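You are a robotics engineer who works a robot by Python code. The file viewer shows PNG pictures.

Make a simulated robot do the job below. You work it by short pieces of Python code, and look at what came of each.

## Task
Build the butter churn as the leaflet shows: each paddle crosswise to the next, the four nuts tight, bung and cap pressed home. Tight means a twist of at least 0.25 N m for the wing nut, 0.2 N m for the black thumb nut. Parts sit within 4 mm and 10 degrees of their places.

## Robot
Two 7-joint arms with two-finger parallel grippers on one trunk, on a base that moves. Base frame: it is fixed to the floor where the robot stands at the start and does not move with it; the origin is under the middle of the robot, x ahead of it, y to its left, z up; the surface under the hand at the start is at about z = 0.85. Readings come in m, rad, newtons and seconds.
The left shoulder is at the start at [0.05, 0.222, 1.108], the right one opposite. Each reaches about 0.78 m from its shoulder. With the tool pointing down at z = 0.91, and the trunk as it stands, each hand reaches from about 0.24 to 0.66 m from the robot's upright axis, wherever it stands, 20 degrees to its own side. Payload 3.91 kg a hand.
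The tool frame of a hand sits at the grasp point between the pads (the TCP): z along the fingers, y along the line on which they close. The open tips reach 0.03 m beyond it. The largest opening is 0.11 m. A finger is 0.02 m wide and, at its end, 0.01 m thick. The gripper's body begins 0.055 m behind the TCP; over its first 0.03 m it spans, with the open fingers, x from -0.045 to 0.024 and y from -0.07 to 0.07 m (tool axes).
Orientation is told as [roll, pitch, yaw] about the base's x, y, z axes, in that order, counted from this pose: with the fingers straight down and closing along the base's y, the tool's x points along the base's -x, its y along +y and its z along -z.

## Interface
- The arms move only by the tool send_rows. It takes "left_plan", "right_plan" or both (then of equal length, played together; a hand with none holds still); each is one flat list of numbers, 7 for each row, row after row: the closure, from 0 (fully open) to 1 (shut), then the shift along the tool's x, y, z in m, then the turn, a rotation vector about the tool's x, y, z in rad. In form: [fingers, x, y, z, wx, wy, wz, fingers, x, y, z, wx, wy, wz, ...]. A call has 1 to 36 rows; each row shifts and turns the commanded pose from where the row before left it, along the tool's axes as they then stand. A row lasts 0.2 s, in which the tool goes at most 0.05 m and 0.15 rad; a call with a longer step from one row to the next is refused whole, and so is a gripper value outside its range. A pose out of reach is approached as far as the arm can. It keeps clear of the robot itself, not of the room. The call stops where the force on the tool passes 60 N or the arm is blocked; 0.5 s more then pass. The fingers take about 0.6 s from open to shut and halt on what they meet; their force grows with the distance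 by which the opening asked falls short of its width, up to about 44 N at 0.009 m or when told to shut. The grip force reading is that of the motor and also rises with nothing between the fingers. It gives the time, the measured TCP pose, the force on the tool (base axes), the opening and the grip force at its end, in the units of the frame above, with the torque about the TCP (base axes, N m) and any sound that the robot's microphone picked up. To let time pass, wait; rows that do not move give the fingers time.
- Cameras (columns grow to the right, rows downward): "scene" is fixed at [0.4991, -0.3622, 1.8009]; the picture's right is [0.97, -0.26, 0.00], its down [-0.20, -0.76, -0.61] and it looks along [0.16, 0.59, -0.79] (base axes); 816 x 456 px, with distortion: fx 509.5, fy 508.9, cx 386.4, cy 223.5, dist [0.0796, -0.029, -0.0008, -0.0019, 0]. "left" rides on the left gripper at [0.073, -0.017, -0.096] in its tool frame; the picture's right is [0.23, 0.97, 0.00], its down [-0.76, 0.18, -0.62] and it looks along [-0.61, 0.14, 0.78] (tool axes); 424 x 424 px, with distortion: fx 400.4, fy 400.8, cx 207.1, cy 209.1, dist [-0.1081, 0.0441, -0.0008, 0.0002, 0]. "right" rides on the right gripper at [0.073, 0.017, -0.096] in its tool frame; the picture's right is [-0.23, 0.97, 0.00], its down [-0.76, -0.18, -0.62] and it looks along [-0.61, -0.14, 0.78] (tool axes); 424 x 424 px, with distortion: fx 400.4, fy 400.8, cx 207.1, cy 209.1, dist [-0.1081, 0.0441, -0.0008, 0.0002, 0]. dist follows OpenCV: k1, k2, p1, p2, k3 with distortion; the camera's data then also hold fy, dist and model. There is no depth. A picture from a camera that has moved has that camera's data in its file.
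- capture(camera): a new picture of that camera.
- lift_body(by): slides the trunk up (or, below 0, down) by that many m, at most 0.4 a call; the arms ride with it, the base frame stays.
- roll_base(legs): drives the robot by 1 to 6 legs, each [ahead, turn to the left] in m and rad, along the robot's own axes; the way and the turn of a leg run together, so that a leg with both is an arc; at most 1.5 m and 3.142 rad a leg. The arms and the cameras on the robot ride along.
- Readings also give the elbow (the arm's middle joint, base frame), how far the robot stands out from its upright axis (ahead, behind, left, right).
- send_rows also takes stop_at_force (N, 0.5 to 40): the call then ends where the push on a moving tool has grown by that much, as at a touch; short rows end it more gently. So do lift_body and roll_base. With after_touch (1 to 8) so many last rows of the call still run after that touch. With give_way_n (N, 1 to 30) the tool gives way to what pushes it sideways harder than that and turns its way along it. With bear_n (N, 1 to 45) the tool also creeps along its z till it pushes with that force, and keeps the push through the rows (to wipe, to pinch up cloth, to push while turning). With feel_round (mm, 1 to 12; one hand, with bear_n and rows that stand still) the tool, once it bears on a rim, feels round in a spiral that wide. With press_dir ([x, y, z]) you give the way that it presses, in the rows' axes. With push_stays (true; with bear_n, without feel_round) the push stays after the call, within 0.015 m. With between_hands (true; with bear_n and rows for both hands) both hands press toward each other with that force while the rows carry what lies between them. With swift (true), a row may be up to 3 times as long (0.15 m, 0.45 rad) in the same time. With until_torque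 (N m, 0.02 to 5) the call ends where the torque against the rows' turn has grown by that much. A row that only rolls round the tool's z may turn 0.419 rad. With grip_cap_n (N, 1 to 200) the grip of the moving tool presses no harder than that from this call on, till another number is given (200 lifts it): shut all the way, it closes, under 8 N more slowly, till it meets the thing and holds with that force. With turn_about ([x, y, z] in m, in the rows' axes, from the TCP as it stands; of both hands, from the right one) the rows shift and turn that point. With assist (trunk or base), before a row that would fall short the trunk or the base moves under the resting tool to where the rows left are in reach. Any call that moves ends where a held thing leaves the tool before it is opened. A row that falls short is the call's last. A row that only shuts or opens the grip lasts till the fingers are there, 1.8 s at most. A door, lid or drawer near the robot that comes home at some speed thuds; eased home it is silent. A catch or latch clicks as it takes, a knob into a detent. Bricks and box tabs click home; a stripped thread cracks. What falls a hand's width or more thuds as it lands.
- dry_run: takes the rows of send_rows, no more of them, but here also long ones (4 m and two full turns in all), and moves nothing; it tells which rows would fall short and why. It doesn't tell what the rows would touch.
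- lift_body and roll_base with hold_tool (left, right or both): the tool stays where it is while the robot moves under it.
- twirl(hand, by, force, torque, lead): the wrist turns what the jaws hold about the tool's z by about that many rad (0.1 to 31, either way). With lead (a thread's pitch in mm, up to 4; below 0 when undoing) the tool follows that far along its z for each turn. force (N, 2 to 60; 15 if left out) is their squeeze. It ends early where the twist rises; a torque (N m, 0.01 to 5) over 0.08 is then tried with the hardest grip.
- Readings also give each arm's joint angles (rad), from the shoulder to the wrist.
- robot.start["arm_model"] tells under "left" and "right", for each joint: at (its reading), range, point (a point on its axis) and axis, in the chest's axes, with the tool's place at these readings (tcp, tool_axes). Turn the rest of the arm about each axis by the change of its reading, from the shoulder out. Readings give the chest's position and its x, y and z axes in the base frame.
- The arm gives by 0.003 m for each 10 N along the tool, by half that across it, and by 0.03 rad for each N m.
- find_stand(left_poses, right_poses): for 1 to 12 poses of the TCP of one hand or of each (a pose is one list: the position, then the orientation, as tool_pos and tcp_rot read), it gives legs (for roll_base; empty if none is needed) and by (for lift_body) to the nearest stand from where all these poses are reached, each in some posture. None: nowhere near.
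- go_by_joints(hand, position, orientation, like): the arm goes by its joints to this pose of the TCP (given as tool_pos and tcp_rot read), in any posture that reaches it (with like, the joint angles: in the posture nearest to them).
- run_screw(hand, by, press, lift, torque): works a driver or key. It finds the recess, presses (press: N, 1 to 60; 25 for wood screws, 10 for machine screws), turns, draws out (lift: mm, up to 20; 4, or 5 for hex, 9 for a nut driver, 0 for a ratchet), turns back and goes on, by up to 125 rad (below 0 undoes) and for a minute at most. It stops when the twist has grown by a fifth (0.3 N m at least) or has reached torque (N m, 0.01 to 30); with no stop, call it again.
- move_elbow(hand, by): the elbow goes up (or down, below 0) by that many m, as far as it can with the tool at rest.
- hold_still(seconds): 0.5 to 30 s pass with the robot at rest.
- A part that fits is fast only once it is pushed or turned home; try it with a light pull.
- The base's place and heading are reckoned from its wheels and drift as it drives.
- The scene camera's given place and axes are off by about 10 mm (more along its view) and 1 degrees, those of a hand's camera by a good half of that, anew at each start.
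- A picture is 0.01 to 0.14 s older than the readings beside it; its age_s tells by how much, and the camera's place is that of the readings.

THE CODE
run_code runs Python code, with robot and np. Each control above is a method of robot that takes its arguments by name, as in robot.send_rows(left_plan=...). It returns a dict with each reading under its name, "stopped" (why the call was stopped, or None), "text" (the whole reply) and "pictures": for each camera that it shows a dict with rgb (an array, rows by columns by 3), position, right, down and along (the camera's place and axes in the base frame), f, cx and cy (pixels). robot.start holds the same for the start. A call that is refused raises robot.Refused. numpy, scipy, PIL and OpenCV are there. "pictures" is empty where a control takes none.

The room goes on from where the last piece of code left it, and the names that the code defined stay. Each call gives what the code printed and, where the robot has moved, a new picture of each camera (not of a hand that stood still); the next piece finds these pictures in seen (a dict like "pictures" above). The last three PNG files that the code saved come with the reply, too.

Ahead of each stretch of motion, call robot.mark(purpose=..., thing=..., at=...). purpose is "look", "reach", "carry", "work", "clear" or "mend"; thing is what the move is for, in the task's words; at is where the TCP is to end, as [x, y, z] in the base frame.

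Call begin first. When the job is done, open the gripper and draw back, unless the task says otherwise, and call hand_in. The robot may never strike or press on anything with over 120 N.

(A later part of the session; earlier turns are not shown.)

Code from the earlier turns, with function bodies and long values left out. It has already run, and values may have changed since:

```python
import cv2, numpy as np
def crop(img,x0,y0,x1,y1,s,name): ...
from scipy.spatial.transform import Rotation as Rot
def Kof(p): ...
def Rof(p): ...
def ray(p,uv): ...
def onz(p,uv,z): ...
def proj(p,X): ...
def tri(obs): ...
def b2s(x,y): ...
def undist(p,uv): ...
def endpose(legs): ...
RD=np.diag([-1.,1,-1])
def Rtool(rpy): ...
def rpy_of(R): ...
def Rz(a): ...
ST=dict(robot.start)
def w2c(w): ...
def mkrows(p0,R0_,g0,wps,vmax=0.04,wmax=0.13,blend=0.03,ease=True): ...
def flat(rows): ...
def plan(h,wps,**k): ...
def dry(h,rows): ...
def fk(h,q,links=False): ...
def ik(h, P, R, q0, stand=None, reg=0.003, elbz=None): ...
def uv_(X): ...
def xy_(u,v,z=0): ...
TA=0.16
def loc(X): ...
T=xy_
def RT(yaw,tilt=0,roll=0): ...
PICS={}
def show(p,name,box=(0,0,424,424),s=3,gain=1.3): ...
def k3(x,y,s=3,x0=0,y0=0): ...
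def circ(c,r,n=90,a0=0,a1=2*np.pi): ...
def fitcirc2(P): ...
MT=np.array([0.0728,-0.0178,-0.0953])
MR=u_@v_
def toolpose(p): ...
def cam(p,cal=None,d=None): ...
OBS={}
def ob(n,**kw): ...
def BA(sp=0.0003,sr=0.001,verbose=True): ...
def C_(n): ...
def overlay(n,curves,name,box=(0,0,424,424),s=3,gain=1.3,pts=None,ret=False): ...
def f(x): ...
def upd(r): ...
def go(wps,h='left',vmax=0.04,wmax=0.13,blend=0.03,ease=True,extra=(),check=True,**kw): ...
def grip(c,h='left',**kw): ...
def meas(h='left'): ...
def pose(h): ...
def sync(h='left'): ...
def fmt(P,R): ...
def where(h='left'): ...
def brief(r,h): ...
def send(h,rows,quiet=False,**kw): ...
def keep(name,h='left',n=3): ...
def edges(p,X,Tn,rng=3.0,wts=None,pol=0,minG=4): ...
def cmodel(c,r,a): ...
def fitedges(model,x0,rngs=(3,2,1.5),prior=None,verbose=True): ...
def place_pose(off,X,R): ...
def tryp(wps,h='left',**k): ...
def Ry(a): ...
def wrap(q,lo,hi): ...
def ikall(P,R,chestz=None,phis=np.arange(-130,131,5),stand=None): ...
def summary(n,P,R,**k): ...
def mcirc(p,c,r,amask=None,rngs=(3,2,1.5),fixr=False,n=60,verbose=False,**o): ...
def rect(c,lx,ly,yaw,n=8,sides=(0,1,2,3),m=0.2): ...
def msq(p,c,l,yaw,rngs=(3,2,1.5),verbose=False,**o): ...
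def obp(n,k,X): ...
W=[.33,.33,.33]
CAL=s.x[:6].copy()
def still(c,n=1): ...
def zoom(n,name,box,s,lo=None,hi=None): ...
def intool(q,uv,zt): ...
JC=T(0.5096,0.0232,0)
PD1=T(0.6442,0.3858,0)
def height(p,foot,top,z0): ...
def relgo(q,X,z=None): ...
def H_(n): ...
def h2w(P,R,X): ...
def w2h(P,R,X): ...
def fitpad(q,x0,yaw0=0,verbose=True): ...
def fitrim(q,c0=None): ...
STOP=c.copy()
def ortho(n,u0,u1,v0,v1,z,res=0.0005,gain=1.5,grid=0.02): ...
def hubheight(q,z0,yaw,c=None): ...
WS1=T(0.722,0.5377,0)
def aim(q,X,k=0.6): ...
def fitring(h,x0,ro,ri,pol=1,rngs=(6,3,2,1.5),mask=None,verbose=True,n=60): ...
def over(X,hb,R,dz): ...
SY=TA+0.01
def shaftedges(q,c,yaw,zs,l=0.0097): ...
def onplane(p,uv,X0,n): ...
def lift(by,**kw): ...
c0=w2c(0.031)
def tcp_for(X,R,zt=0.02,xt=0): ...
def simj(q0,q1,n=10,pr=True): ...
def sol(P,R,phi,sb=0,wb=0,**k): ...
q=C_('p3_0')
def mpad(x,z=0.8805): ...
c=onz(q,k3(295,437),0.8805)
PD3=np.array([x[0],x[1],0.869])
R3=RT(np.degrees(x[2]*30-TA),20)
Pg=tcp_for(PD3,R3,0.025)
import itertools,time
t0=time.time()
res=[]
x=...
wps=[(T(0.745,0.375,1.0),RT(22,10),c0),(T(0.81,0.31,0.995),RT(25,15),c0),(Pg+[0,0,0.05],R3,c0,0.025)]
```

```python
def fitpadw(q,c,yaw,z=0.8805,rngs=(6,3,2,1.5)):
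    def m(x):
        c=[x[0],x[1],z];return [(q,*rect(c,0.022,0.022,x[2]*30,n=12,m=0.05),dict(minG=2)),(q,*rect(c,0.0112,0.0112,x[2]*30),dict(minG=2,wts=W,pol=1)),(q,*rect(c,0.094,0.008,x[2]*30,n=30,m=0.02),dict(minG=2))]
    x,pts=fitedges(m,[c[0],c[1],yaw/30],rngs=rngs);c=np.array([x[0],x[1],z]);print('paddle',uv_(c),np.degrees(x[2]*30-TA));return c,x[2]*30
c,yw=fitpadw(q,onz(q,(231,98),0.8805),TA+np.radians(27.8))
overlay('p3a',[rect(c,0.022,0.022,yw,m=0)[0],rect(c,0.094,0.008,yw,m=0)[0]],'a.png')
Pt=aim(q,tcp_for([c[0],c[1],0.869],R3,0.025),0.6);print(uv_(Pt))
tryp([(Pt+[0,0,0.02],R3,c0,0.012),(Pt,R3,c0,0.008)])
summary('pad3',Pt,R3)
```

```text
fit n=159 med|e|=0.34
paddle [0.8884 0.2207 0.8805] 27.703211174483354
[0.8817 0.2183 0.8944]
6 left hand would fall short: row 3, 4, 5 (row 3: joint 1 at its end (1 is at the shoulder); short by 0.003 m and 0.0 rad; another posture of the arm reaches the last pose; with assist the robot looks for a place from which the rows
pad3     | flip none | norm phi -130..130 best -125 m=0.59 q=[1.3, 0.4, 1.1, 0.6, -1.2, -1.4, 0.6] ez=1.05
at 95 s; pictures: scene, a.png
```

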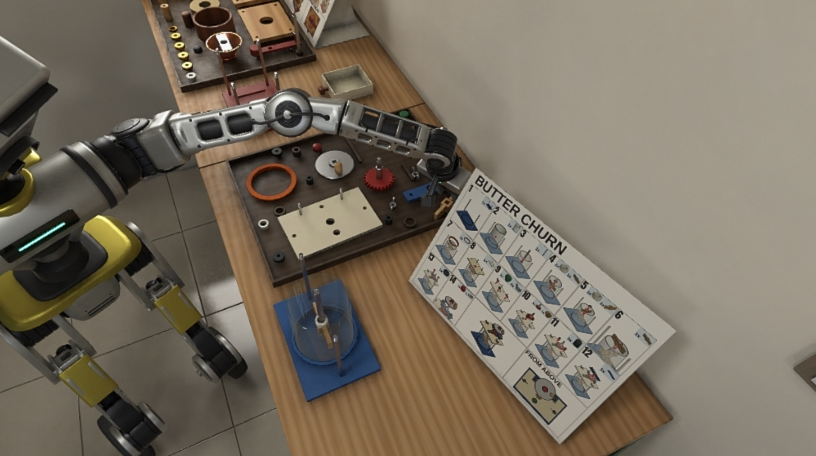

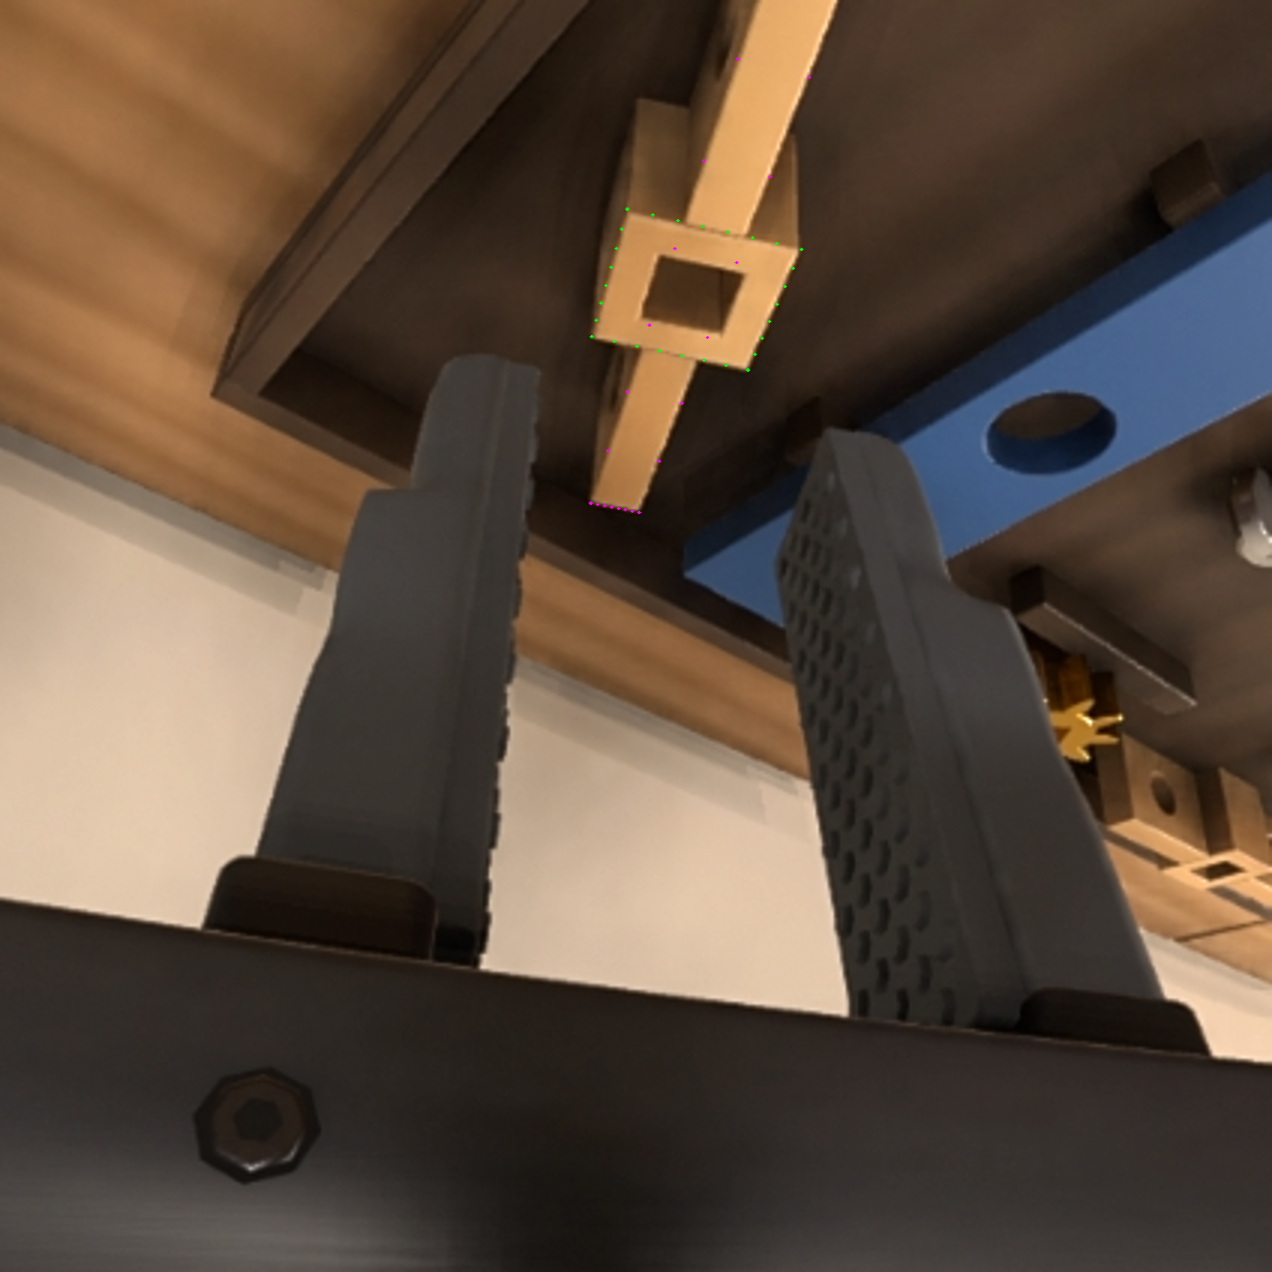

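```python
P,R=pose('left')
Pt=aim(q,tcp_for([c[0],c[1],0.869],R3,0.025),0.8)
r=go([(np.r_[Pt[:2],P[2]],RT(27.7,20,-0.2),c0,0.002)],extra=still(c0,1))
p=keep('p3a2');q=C_('p3a2');c,yw=fitpadw(q,c,yw)
off=q['tR'].T@(np.array([c[0],c[1],q['tP'][2]-0.0235])-q['tP']);print('hub in tool',off)
if abs(off[1])<0.0025:
    r=lift(0.8928-meas()[0][2],stop_at_force=6)
    p=keep('p3b');q=C_('p3b');c,yw=fitpadw(q,c,yw);print(q['tR'].T@(c-[0,0,0.012]-q['tP']))
    show(p,'a.png')
```

```text
t=95.8 left F [ 0.1 -0.3  0.3] T [-0.01  0.01  0.  ] w 0.0308 gf 0.0 elb [0.58 0.34 1.18] q [-1.155, 2.278, 0.332, 0.641, 2.159, -1.168, 1.183] chest z 1.1132 stopped: None
   cmd  [0.8819 0.2188 0.9425] roll -0.20 tilt 20.00 yaw 27.70
   read [0.8813 0.2175 0.9404] roll -0.11 tilt 19.94 yaw 27.62
   cam  [0.8797 0.2168 0.941 ] roll -0.17 tilt 20.08 yaw 27.75
   fit n=156 med|e|=0.20
paddle [0.889  0.2214 0.8805] 27.695610395195143
hub in tool [-0.0017 -0.0002  0.0256]
t=99.3 left F [ 0.2 -0.   0. ] T [0.03 0.01 0.05] w 0.0308 gf 0.0 elb [0.58 0.33 1.13] q [-1.15, 2.29, 0.283, 0.644, 2.203, -1.154, 1.176] chest z 1.067 stopped: None
   cmd  [0.8819 0.2188 0.8946] roll -0.20 tilt 20.00 yaw 27.70
   read [0.8811 0.2164 0.8934] roll -0.11 tilt 19.94 yaw 27.62
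   cam  [0.8796 0.216  0.8933] roll -0.18 tilt 20.18 yaw 27.69
   fit n=191 med|e|=0.24
paddle [0.8888 0.2209 0.8805] 27.65276525869796
[-0.0012  0.0001  0.0269]
at 99 s; pictures: scene, right, left, a.png
```

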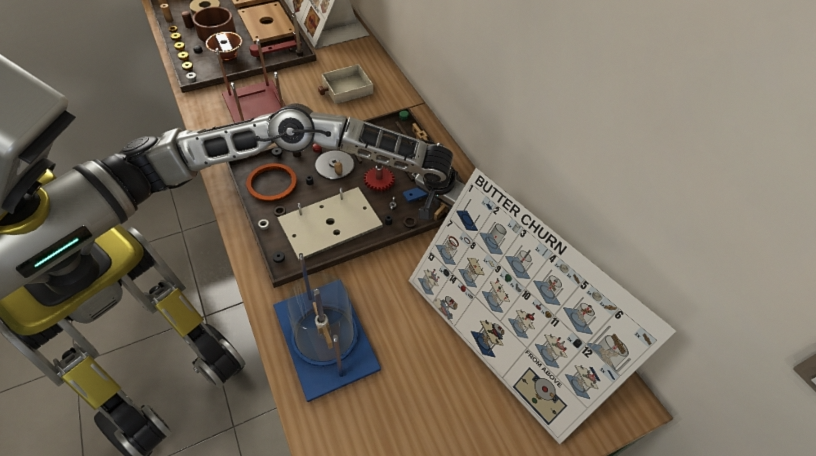

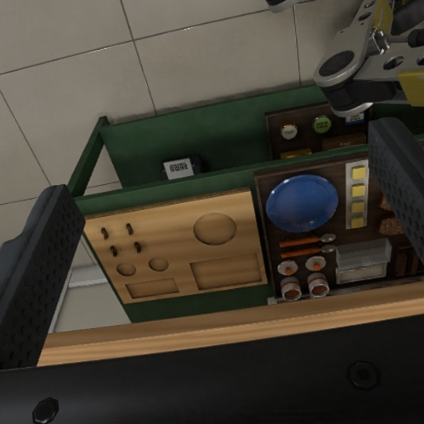

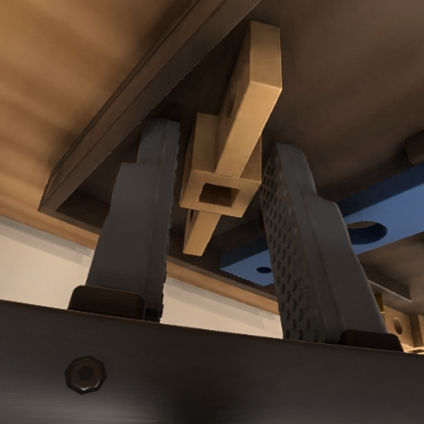

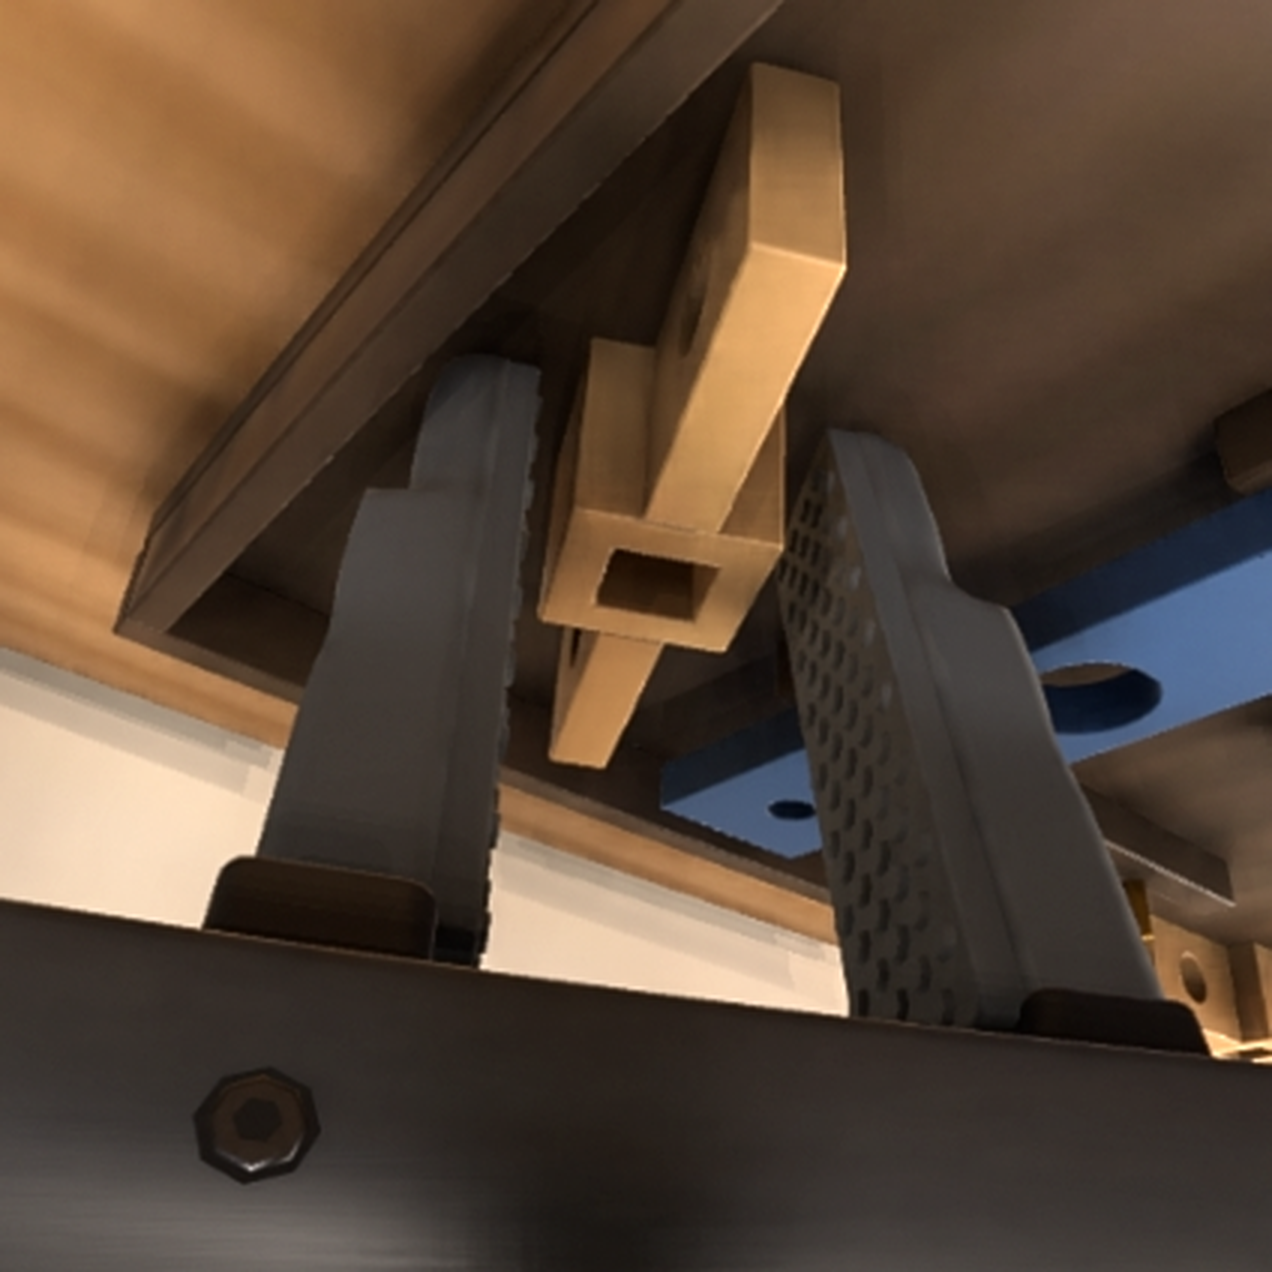

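```python
r=grip(1.0);p=keep('p3c')
def HT(n,tilt):
    """camera in a frame at the TCP whose Z is the held part's up, X forward"""
    p=PICS[n] if isinstance(n,str) else n;Rt=Ry(-np.radians(tilt))@RD
    q=dict(p);Rc=Rt@Rot.from_rotvec(CAL[3:]).as_matrix()@MR
    q['position']=Rt@(MT+CAL[:3]);q['right'],q['down'],q['along']=Rc.T;q['tP'],q['tR']=np.zeros(3),Rt
    return q
def fitpad6(h,x0,along=0):
    def m(x):
        c=x[:3];Rm=Rot.from_rotvec(x[3:]*30).as_matrix()@Rz(along);o=np.zeros(3);L=[]
        for (X,Tn),op in [(rect(o,0.0112,0.0112,0),dict(wts=W,pol=1,minG=1.5)),(rect(o,0.022,0.022,0,sides=(0,2),n=10,m=0.08),dict(minG=1.5)),
              (rect([-0.029,0,0],0.036,0.008,0,sides=(1,2,3),n=8),dict(minG=1.5)),(rect([0.029,0,0],0.036,0.008,0,sides=(0,1),n=8),dict(minG=1.5)),
              (rect([-0.029,0,-0.024],0.036,0.008,0,sides=(2,),n=8),dict(minG=1.5))]:
            L.append((h,X@Rm.T+c,Tn@Rm.T,op))
        return L
    x,pts=fitedges(m,[*x0,0,0,0],rngs=(5,3,2,1.5),prior=lambda y:y[3:]*30/0.02)
    print('in hand',x[:3],np.degrees(x[3:]*30));return x[:3],Rot.from_rotvec(x[3:]*30).as_matrix(),pts
h=HT('p3c',20);q=C_('p3c');x0=h['tR']@q['tR'].T@(c-q['tP']);print(x0)
ph,pR,pts=fitpad6(h,x0)
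overlay(h,[rect(ph,0.022,0.022,0,m=0)[0],rect(ph-[0,0,0.024],0.022,0.022,0,m=0)[0]],'a.png',box=(150,0,330,300),s=4,pts=pts,gain=1.6)
hb_t=h['tR'].T@(ph+pR@[0,0,-0.024]);print(hb_t)
P,R=pose('left');Rs=RT(0.7,20)
def overT(X,t,R,dz): return np.array(X)+[0,0,dz]-R@t
wps=[(P+T(-0.005,0.005,0.05),R,1,0.02),(T(0.76,0.23,1.04),RT(20,20),1),(T(0.58,0.09,1.12),RT(5,20),1),(overT(STOP+T(0,0.008,0),hb_t,Rs,0.04),Rs,1,0.02)]
tryp(wps+[(overT(STOP,hb_t,Rs,0.004),Rs,1),(overT(STOP,hb_t,Rs,-0.075),Rs,1)])
summary('asm',overT(STOP,hb_t,Rs,0.004),Rs);summary('asm',overT(STOP,hb_t,Rs,-0.075),Rs)
```

```text
t=100.0 left F [-1.7 -0.8  0.3] T [-0.   -0.01  0.01] w 0.0209 gf 43.8 elb [0.58 0.33 1.13] q [-1.15, 2.29, 0.283, 0.646, 2.203, -1.152, 1.178] chest z 1.067 stopped: None
[ 0.0089 -0.0014 -0.0116]
   fit n=101 med|e|=0.22
in hand [ 0.0108  0.0004 -0.0123] [-0.0375 -0.0858 -0.1592]
[0.0022 0.0004 0.0379]
22 every row is in reach
asm      | flip phi 70..85 best 80 m=0.07 q=[-1.0, 2.5, 1.4, 1.5, 1.7, -1.9, 2.0] ez=1.19 | norm phi 40..85 best 60 m=0.35 q=[2.4, 0.6, -2.1, 1.5, 1.9, -1.7, 1.9] ez=1.25
asm      | flip phi 60..75 best 70 m=0.08 q=[-1.0, 2.5, 1.2, 1.7, 1.7, -1.6, 2.0] ez=1.19 | norm phi 40..95 best 65 m=0.43 q=[2.2, 0.6, -2.1, 1.7, 1.7, -1.6, 2.0] ez=1.21
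at 100 s; pictures: scene, left, a.png
```

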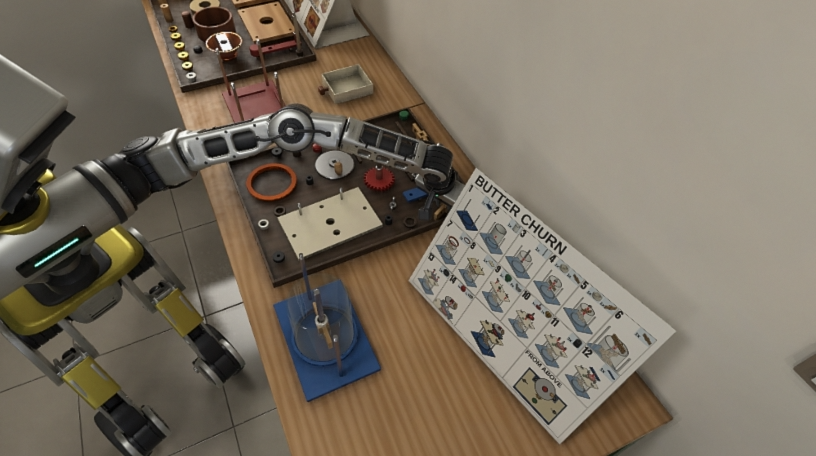

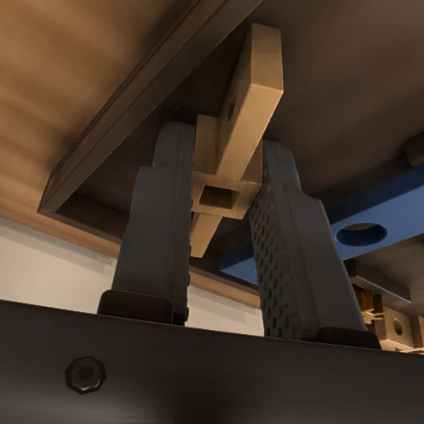

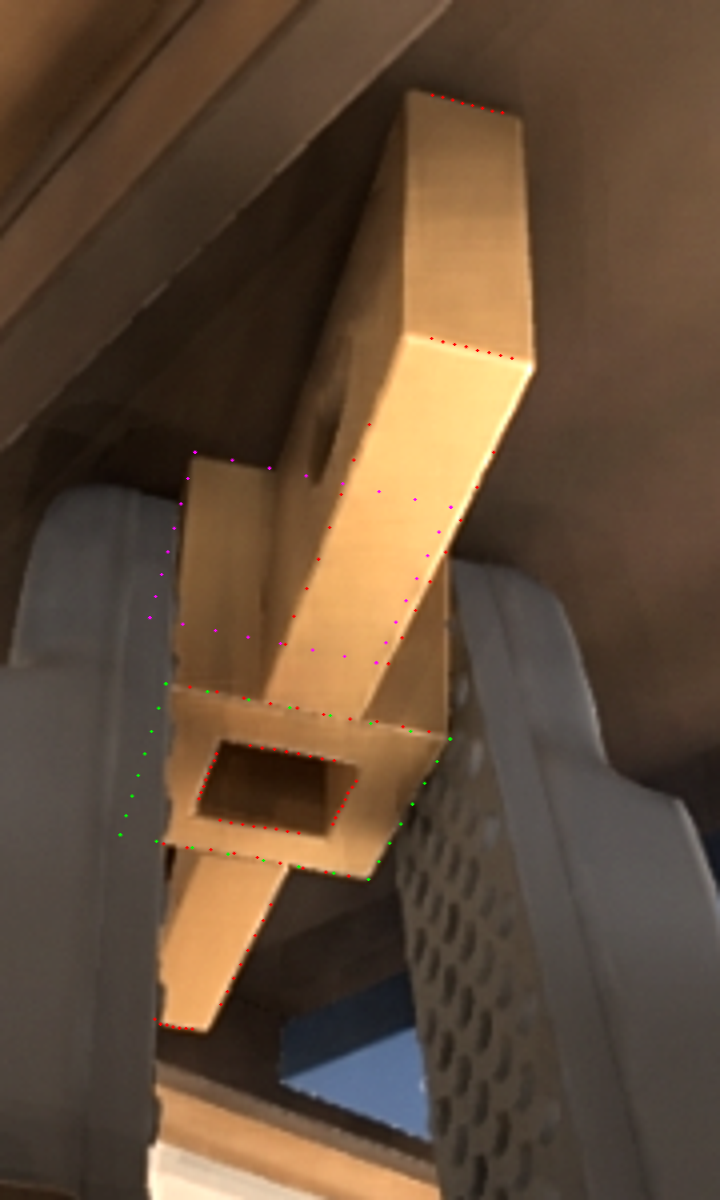

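```python
robot.mark(purpose='carry',thing='second paddle',at=list(overT(STOP,hb_t,Rs,-0.075)))
r=go(wps,extra=still(1,1))
p=keep('p3d');q=C_('p3d')
c,l,yw,pts=msq(q,STOP,0.0097,SY,rngs=(6,3,2,1.5),minG=2);print('shaft top',uv_(c),l,np.degrees(yw-TA))
overlay('p3d',[rect(STOP,0.0097,0.0097,SY,m=0)[0],circ(JC+[0,0,1.002],0.0578),circ(JC+[0,0,0.927],0.012)],'a.png',pts=pts)
```

```text
t=104.2 left F [-0.4 -1.   0.3] T [0.01 0.01 0.03] w 0.0209 gf 43.9 elb [0.52 0.3  1.24] q [-0.792, 2.562, 1.15, 1.491, 1.861, -1.798, 1.876] chest z 1.0661 stopped: None
   cmd  [0.4986 0.031  1.1093] roll 0.00 tilt 20.00 yaw 0.70
   read [0.4981 0.0298 1.1059] roll 0.17 tilt 20.17 yaw 0.63
   cam  [0.4974 0.0297 1.106 ] roll 0.17 tilt 20.26 yaw 0.64
shaft top [0.5074 0.0224 1.033 ] 0.009210232436212188 -0.19117328591322952
at 104 s; pictures: scene, left, a.png
```

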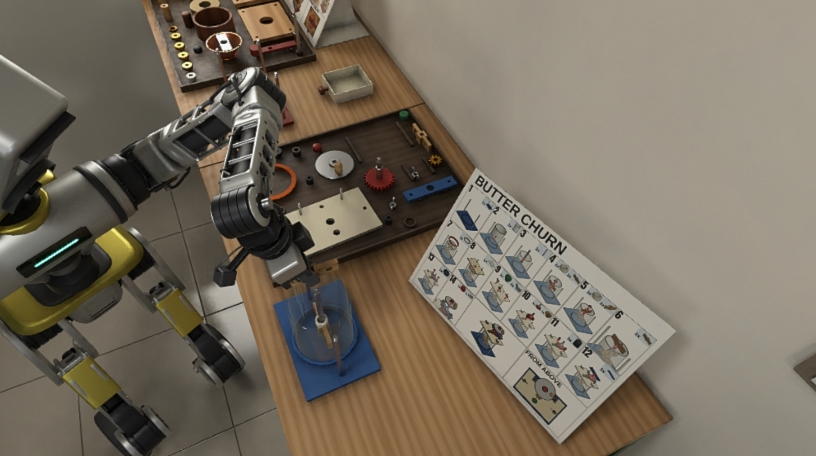

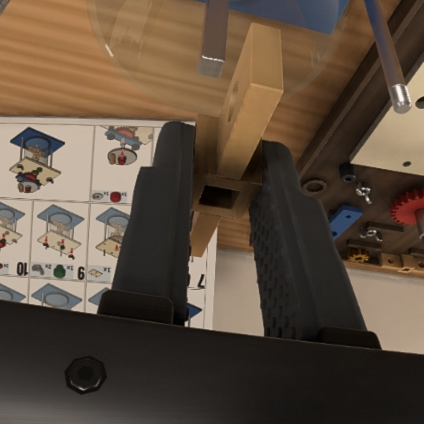

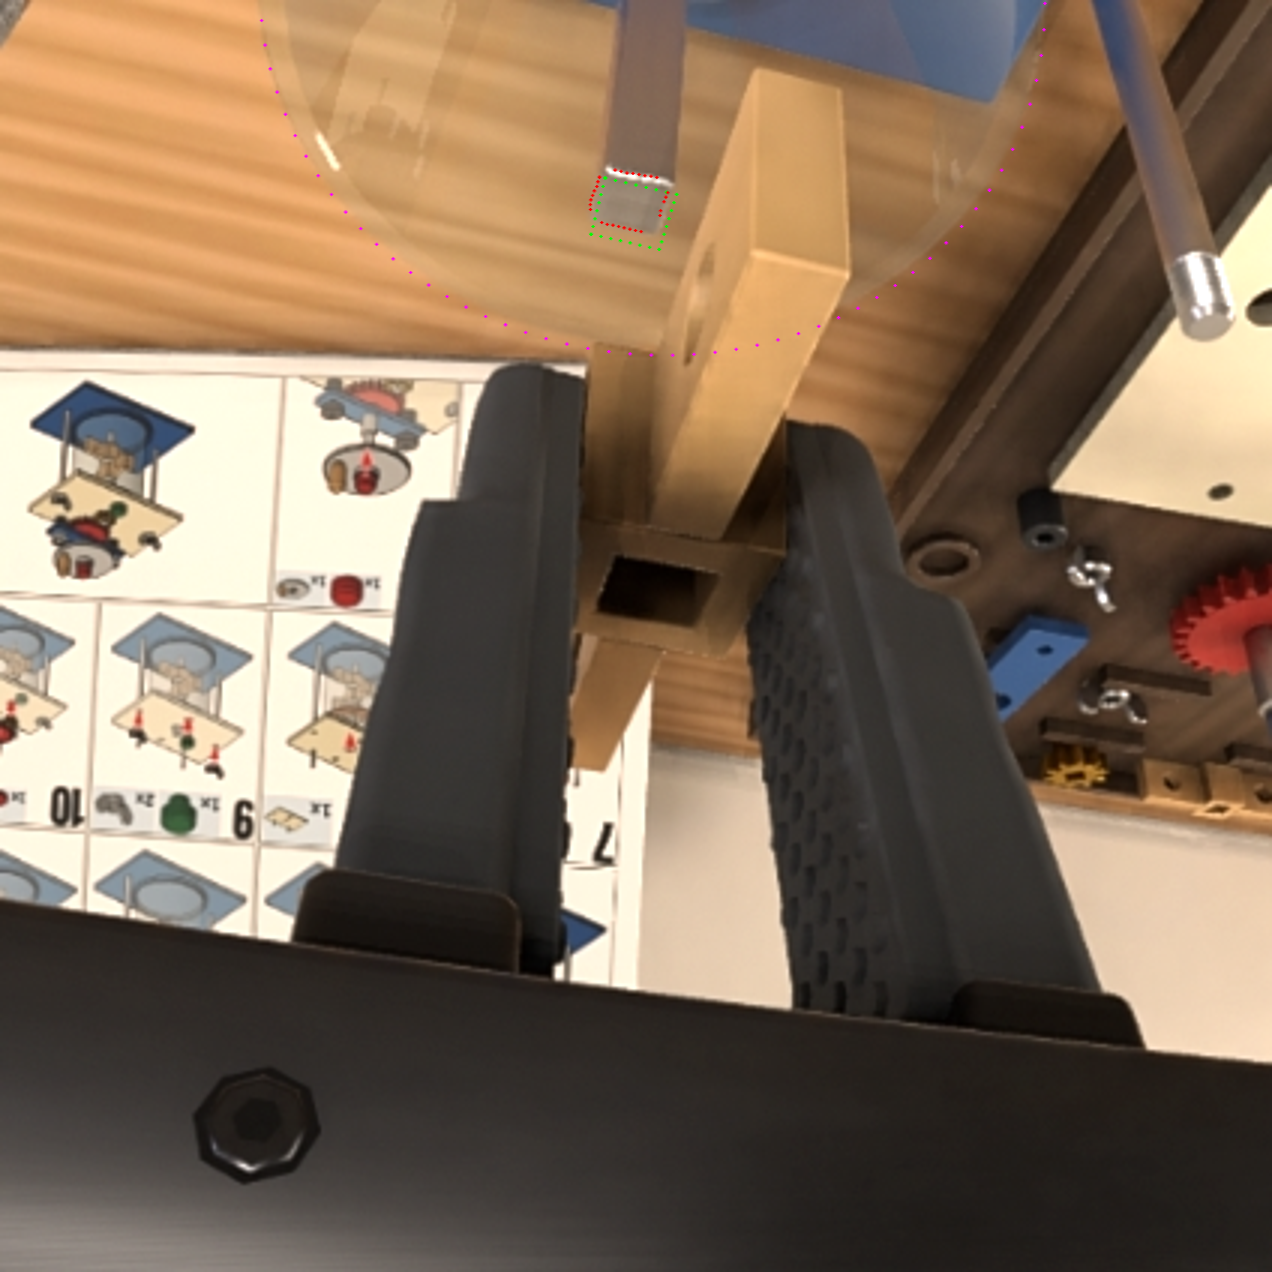

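```python
def obs_sq(n,k,c,l,yaw,**o):
    q=C_(k);c,l,yw,pts=msq(q,c,l,yaw,rngs=(5,3,2,1.5),**o);obp(n,k,c);return c,l,yw
for k in ['p1d','w1d','sh6']: print(k,[np.round(uv_(a) if np.ndim(a) else a,4) for a in obs_sq('stop',k,STOP+T(0,0.001 if k=='sh6' else 0,0),0.0097,SY,minG=2)])
zoom('p3d','a.png',(185,40,240,95),16)
for k in ['p1a','p1b']: obs_sq('p1h',k,PD1+[0,0,0.8815],0.0112,TA+0.05,wts=W,pol=1)
for k in ['s1','p3_0','p3a','p3a2','p3b']:
    cc,_=fitpadw(C_(k),T(0.8888,0.2207,0.8805),TA+np.radians(27.7));obp('p3h',k,cc)
for k in ['w1a','w1b']:
    cc,r_,_=mcirc(C_(k),WS1+[0,0,0.867],0.0075,rngs=(6,3,2),wts=W,pol=1);obp('wsp1',k,cc)
for k in ['s0','s1','p3_0']:
    cc,r_,_=mcirc(C_(k),onz(C_(k),{'s0':k3(1144,308),'s1':k3(286,555),'p3_0':k3(696,357)}[k],0.875),0.0035,rngs=(2,1.5),wts=W,pol=1,n=30);obp('brh1',k,cc);print(k,'brh1',uv_(cc),r_)
for k,a in [('s0',(1233,393)),('s1',(294,665)),('p3_0',(572,493)),('p3a',(1051,432))]:
    cc,r_,_=mcirc(C_(k),onz(C_(k),k3(*a),0.875),0.009,rngs=(2,1.5),n=40);obp('brh',k,cc);print(k,'brh',uv_(cc),r_)
for k,a in [('s0',(936,46)),('s1',(318,237)),('p3d',(1220,491))]:
    cc,r_,_=mcirc(C_(k),onz(C_(k),k3(*a),0.868),0.0045,rngs=(2,1.5),wts=W,pol=1,n=30);obp('lidhole',k,cc);print(k,'lidhole',uv_(cc),r_)
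ob('lidcorner',p3d=(1054,488));ob('wn2',p3_0=(836,141));ob('geartop',s1=(501,586),p3_0=(1227,676));ob('pin',p3_0=(707,707));ob('rodN',b0=(515,338),p3d=(1208,323));ob('brc1',p3_0=(674,277))
zoom('p3d','b.png',(375,70,424,125),16)
```

```text
p1d [array([0.5094, 0.0235, 1.033 ]), np.float64(0.0098), np.float64(0.1686)]
w1d [array([0.5093, 0.0236, 1.033 ]), np.float64(0.0097), np.float64(0.1854)]
sh6 [array([0.5095, 0.0252, 1.033 ]), np.float64(0.0097), np.float64(0.1588)]
   fit n=184 med|e|=0.13
paddle [0.8894 0.2201 0.8805] 28.11548950948805
   fit n=187 med|e|=0.13
paddle [0.889  0.2201 0.8805] 27.790751878773836
   fit n=159 med|e|=0.34
paddle [0.8884 0.2207 0.8805] 27.70321116112992
   fit n=156 med|e|=0.20
paddle [0.889  0.2214 0.8805] 27.69561087060861
   fit n=191 med|e|=0.24
paddle [0.8888 0.2209 0.8805] 27.65276554501081
s0 brh1 [0.8209 0.282  0.875 ] 0.0035449805120334396
s1 brh1 [0.8222 0.281  0.875 ] 0.0036131089537721124
p3_0 brh1 [0.8217 0.281  0.875 ] 0.0037430336179180993
s0 brh [0.8736 0.283  0.875 ] 0.009382961297361252
s1 brh [0.8751 0.2823 0.875 ] 0.009313431706757
p3_0 brh [0.8745 0.282  0.875 ] 0.009339014354778625
p3a brh [0.8745 0.2816 0.875 ] 0.009464413178111267
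s0 lidhole [0.7039 0.2929 0.868 ] 0.004621768141727355
s1 lidhole [0.705  0.2918 0.868 ] 0.004599897399215468
p3d lidhole [0.7019 0.2888 0.868 ] 0.004388373411091391
at 104 s; pictures: a.png, b.png
```

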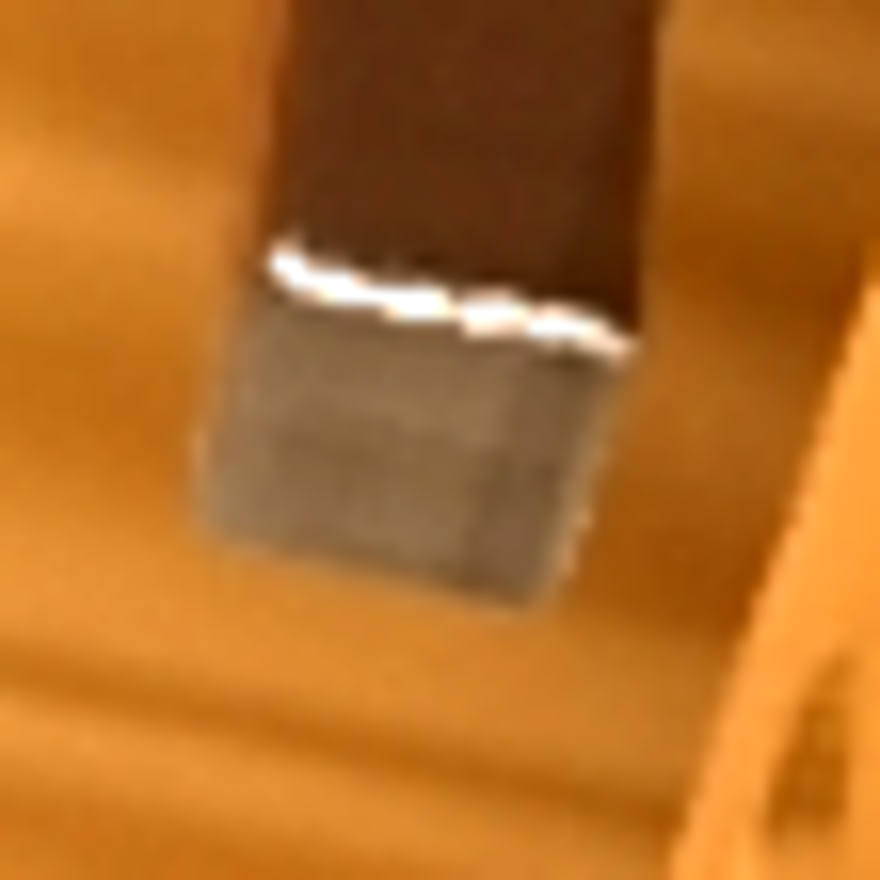

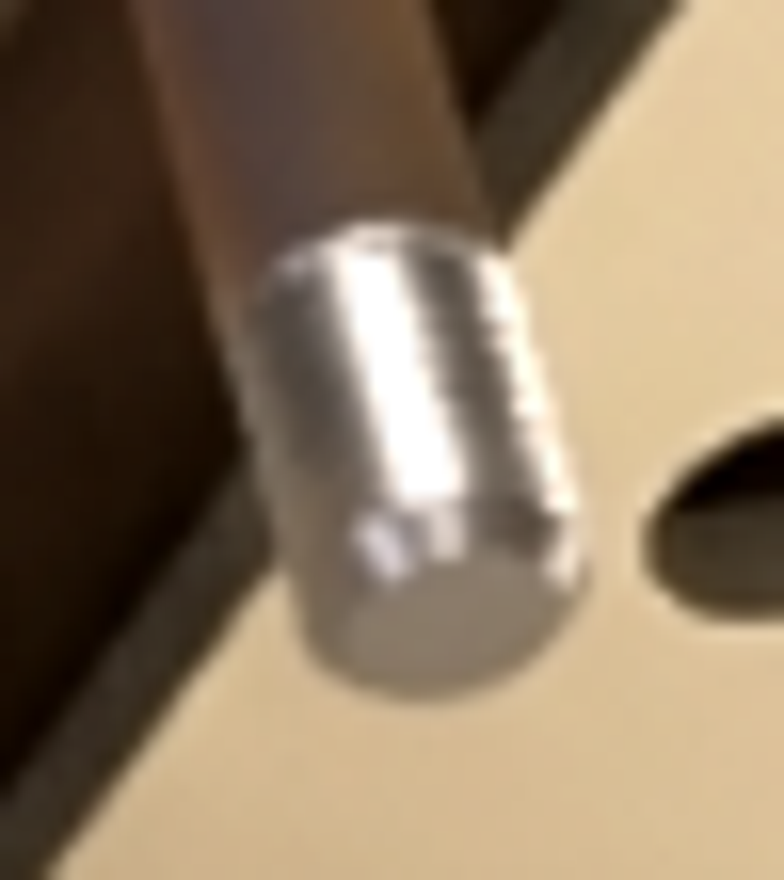

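```python
OBS['stop']['p3d']=k3(412,436,16,185,40);OBS.pop('rodN')
s=BA(sp=0.0007,sr=0.0015)
```

```text
cal [-0.0045 -0.0028  0.0075 -0.0014 -0.0007  0.0024] sd [0.0006 0.0005 0.0008 0.0016 0.0019 0.0013]
finger [-0.0006  0.001  -0.0001  0.0002  0.0001] rms 0.4184733502434385
{'b0': [-0.2, 0.17, 0.08, 0.27, -0.0, -0.33], 'b1': [0.1, -0.42, 0.19, -0.41, -0.05, -0.01], 'b2': [0.07, 0.28, -0.1, 0.24, -0.07, 0.1], 'jar_g': [-0.04, 0.8, -0.75, -0.37, 0.09, 0.79], 'p1a': [0.18, -0.57, -0.07, -0.13, -0.04, -0.01], 'p1b': [0.24, 0.18, 0.21, 0.01, -0.01, 0.0], 'p1d': [0.09, 0.38, -0.15, 0.13, -0.04, -0.01], 'p3_0': [0.04, 0.19, -0.26, -0.3, 0.14, 0.44], 'p3a': [0.01, 0.0, 0.15, 0.07, 0.02, 0.02], 'p3a2': [-0.1, -0.43, -0.34, -0.12, 0.04, -0.01], 'p3b': [-0.07, 0.11, 0.04, 0.01, 0.0, 0.01], 'p3d': [0.38, -0.23, 0.48, 0.4, -0.95, -0.28], 's0': [0.1, -0.31, -0.13, -0.25, 0.1, 0.26], 's1': [-0.43, -0.02, -0.15, 0.33, 0.58, -1.54], 's2': [-0.43, 0.12, 0.1, 0.84, 0.44, -0.75], 'sh0': [-0.26, 0.05, 0.14, 0.14, -0.64, -0.04], 'sh6': [-0.02, -0.35, 0.29, 0.01, -0.0, -0.0], 'w1a': [-0.42, -0.19, -0.2, -0.07, 0.15, 0.0], 'w1b': [0.91, 0.08, 0.5, 0.01, -0.08, -0.0], 'w1d': [-0.06, 0.18, -0.07, 0.06, 0.02, 0.0]}
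lidhole [0.7054 0.2922 0.8665]
lidcorner [0.7245 0.2299 0.8675]
wn2 [0.7704 0.2752 0.8676]
brh1 [0.8219 0.2815 0.8748]
brh [0.8751 0.2827 0.8745]
brc1 [0.8081 0.2665 0.8739]
wn1 [0.8639 0.3448 0.8674]
pin [0.9288 0.3614 0.8787]
brh2 [0.9266 0.2845 0.8765]
brc3 [0.9411 0.3002 0.8756]
p2c [0.9445 0.4116 0.8777]
p2h [0.9371 0.4586 0.8795]
bung [0.9302 0.5551 0.8749]
rA [0.8544 0.392  0.8653]
rB [0.8551 0.3326 0.8673]
wsp1 [0.7232 0.5388 0.8658]
p1h [0.6442 0.3865 0.8811]
rC [0.7536 0.542  0.8683]
rD [0.9137 0.3345 0.8686]
c2 [0.5821 0.1314 0.8563]
c3 [ 0.4367 -0.0873  0.8615]
c4 [ 0.5831 -0.0835  0.8637]
leaf [0.7221 0.0724 0.8492]
stop [0.5098 0.023  1.0313]
p3h [0.8884 0.2207 0.881 ]
geartop [0.7717 0.3609 0.9451]
at 104 s; pictures: none, as the robot has not moved
```

```python
CAL=s.x[:6].copy()
STOP=T(0.5098,0.0230,1.0315);JC=T(0.5098,0.023,0)
h=HT('p3d',20);ph,pR,pts=fitpad6(h,ph);h=HT('p3c',20);ph,pR,pts=fitpad6(h,ph)
hb_t=h['tR'].T@(ph+pR@[0,0,-0.024]);print(hb_t)
q=C_('p3d');cs=onz(q,OBS['stop']['p3d'],1.0315);print(uv_(cs))
def fitrim3(q,c0):
    a=np.linspace(0,2*np.pi,180,endpoint=False);uv=proj(q,cmodel(c0,0.0578,a)[0])
    k=(uv[:,1]>4)&(uv[:,1]<290)&((uv[:,0]<190-0.4*np.clip(uv[:,1]-60,0,300))|(uv[:,0]>290+0.4*np.clip(uv[:,1]-140,0,300)))
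    x,pts=fitedges(lambda x:[(q,*cmodel(x,0.0578,a[k]),dict(minG=0.8))],c0,rngs=(4,2,1.5));return x,pts
for k in ['p1d','p1e','w1d','w1e','sh4','sh6','p3d']: print(k,uv_(fitrim3(C_(k),JC+[0,0,1.001])[0]))
tg=(cs+STOP)/2
Pt=aim(q,overT(tg,hb_t,Rs,0.005),0.6)
r=go([(Pt+[0,0,0.012],Rs,1,0.01),(Pt,Rs,1,0.005)],extra=still(1,1))
p=keep('p3e');q=C_('p3e')
print('shaft-hole',uv_(STOP-q['tP']-q['tR']@hb_t));Pm,Rm=meas();print(uv_(STOP-Pm-Rm@hb_t))
x,pts=fitrim3(q,JC+[0,0,1.001]);print('rim',uv_(x))
overlay('p3e',[np.vstack([rect(STOP-[0,0,k],0.0097,0.0097,SY,m=0,n=2)[0] for k in np.arange(0,0.11,0.004)]),circ(JC+[0,0,1.001],0.0578)],'a.png',pts=pts)
```

```text
fit n=100 med|e|=0.22
in hand [ 0.0108  0.0003 -0.0121] [-0.6492 -0.3018  0.0534]
   fit n=101 med|e|=0.21
in hand [ 0.011   0.0004 -0.0124] [ 0.009  -0.1592 -0.0936]
[0.002  0.0004 0.038 ]
[0.5088 0.0232 1.0315]
   fit n=80 med|e|=0.15
p1d [0.5094 0.0218 1.0005]
   fit n=88 med|e|=0.12
p1e [0.5095 0.0225 1.0004]
   fit n=77 med|e|=0.21
w1d [0.5096 0.0227 1.0006]
   fit n=85 med|e|=0.21
w1e [0.5088 0.0231 1.0013]
   fit n=99 med|e|=0.21
sh4 [0.509  0.0226 1.0016]
   fit n=104 med|e|=0.19
sh6 [0.51   0.0224 1.0003]
   fit n=64 med|e|=0.17
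p3d [0.5085 0.0228 1.0015]
t=105.8 left F [-0.2 -0.6 -0.3] T [-0.01 -0.02 -0.02] w 0.0209 gf 43.9 elb [0.52 0.29 1.23] q [-0.853, 2.555, 1.143, 1.531, 1.822, -1.74, 1.92] chest z 1.0644 stopped: None
   cmd  [0.499  0.0233 1.0749] roll 0.00 tilt 20.00 yaw 0.70
   read [0.4986 0.0199 1.0729] roll 0.17 tilt 20.17 yaw 0.63
   cam  [0.4973 0.0212 1.0719] roll 0.20 tilt 20.13 yaw 0.64
shaft-hole [ 0.0014  0.0011 -0.0041]
[ 0.0007  0.0018 -0.0046]
   fit n=86 med|e|=0.23
rim [0.5091 0.023  1.001 ]
at 106 s; pictures: scene, left, a.png
```

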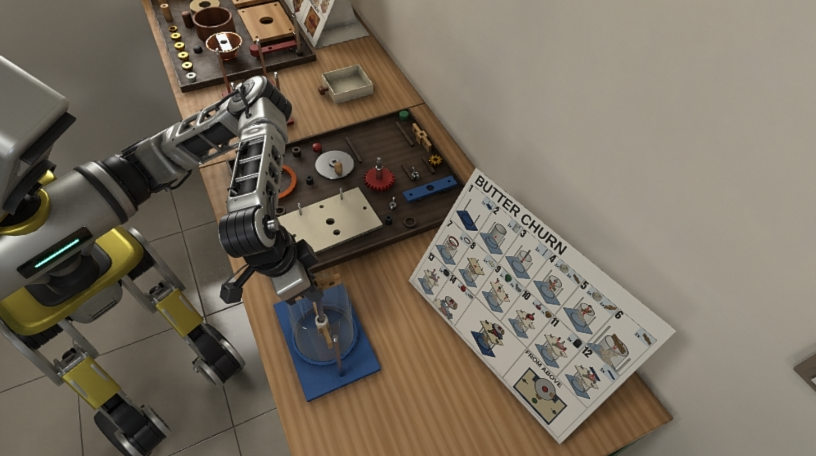

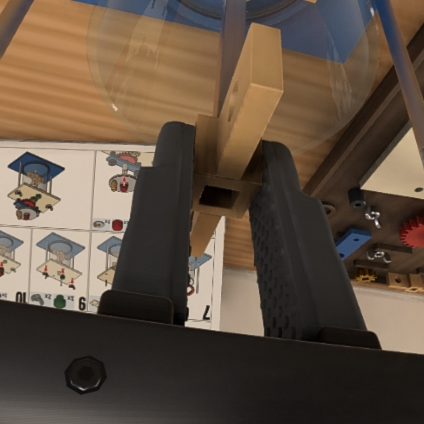

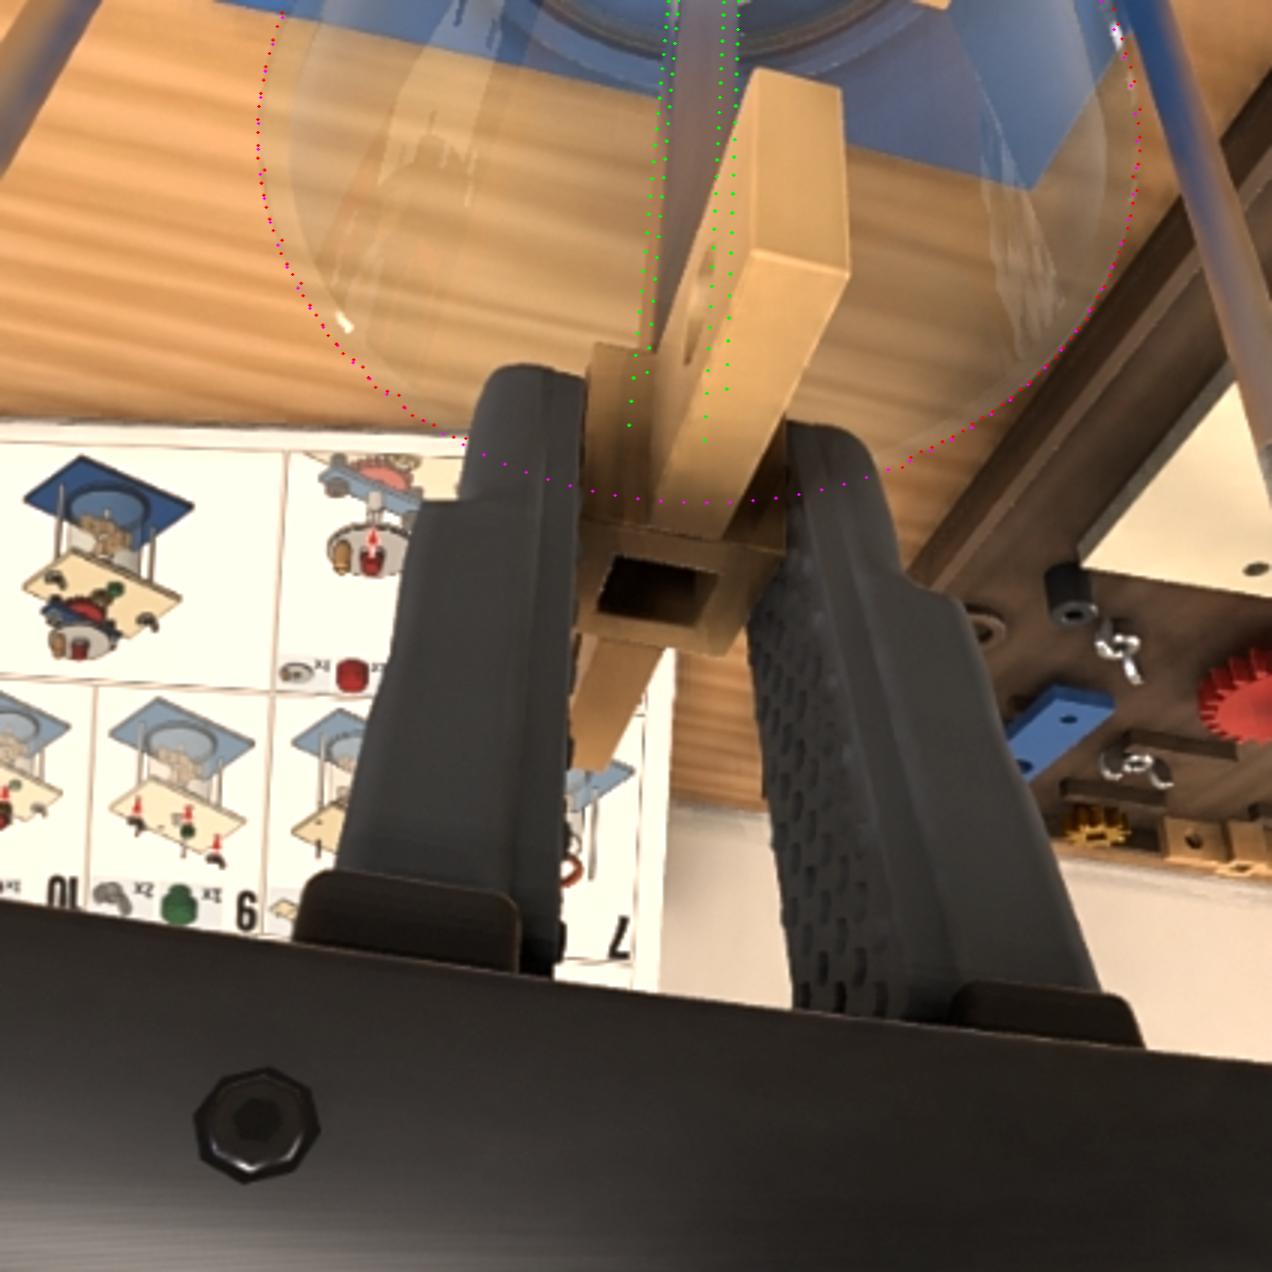

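```python
P,R=pose('left');d=T(0.0006,0.0014,0)
r=go([(P+d+[0,0,-0.001],R,1,0.001),(P+d+[0,0,-0.012],R,1,0.0025),(P+d+[0,0,-0.086],R,1,0.005)],stop_at_force=4,blend=0,ease=False)
p=keep('p3f');show(p,'a.png',box=(60,0,380,330),s=3)
```

```text
t=110.6 left F [ 0.5 -0.1 -0.3] T [-0.05  0.02  0.03] w 0.0209 gf 44.1 elb [0.54 0.29 1.2 ] q [-0.967, 2.508, 1.073, 1.684, 1.724, -1.581, 2.042] chest z 1.0647 stopped: None
   cmd  [0.4996 0.0247 0.9889] roll 0.00 tilt 20.00 yaw 0.70
   read [0.4985 0.0235 0.9881] roll 0.06 tilt 20.17 yaw 0.63
   cam  [0.497  0.0222 0.9861] roll 0.16 tilt 20.09 yaw 0.61
at 111 s; pictures: scene, left, a.png
```

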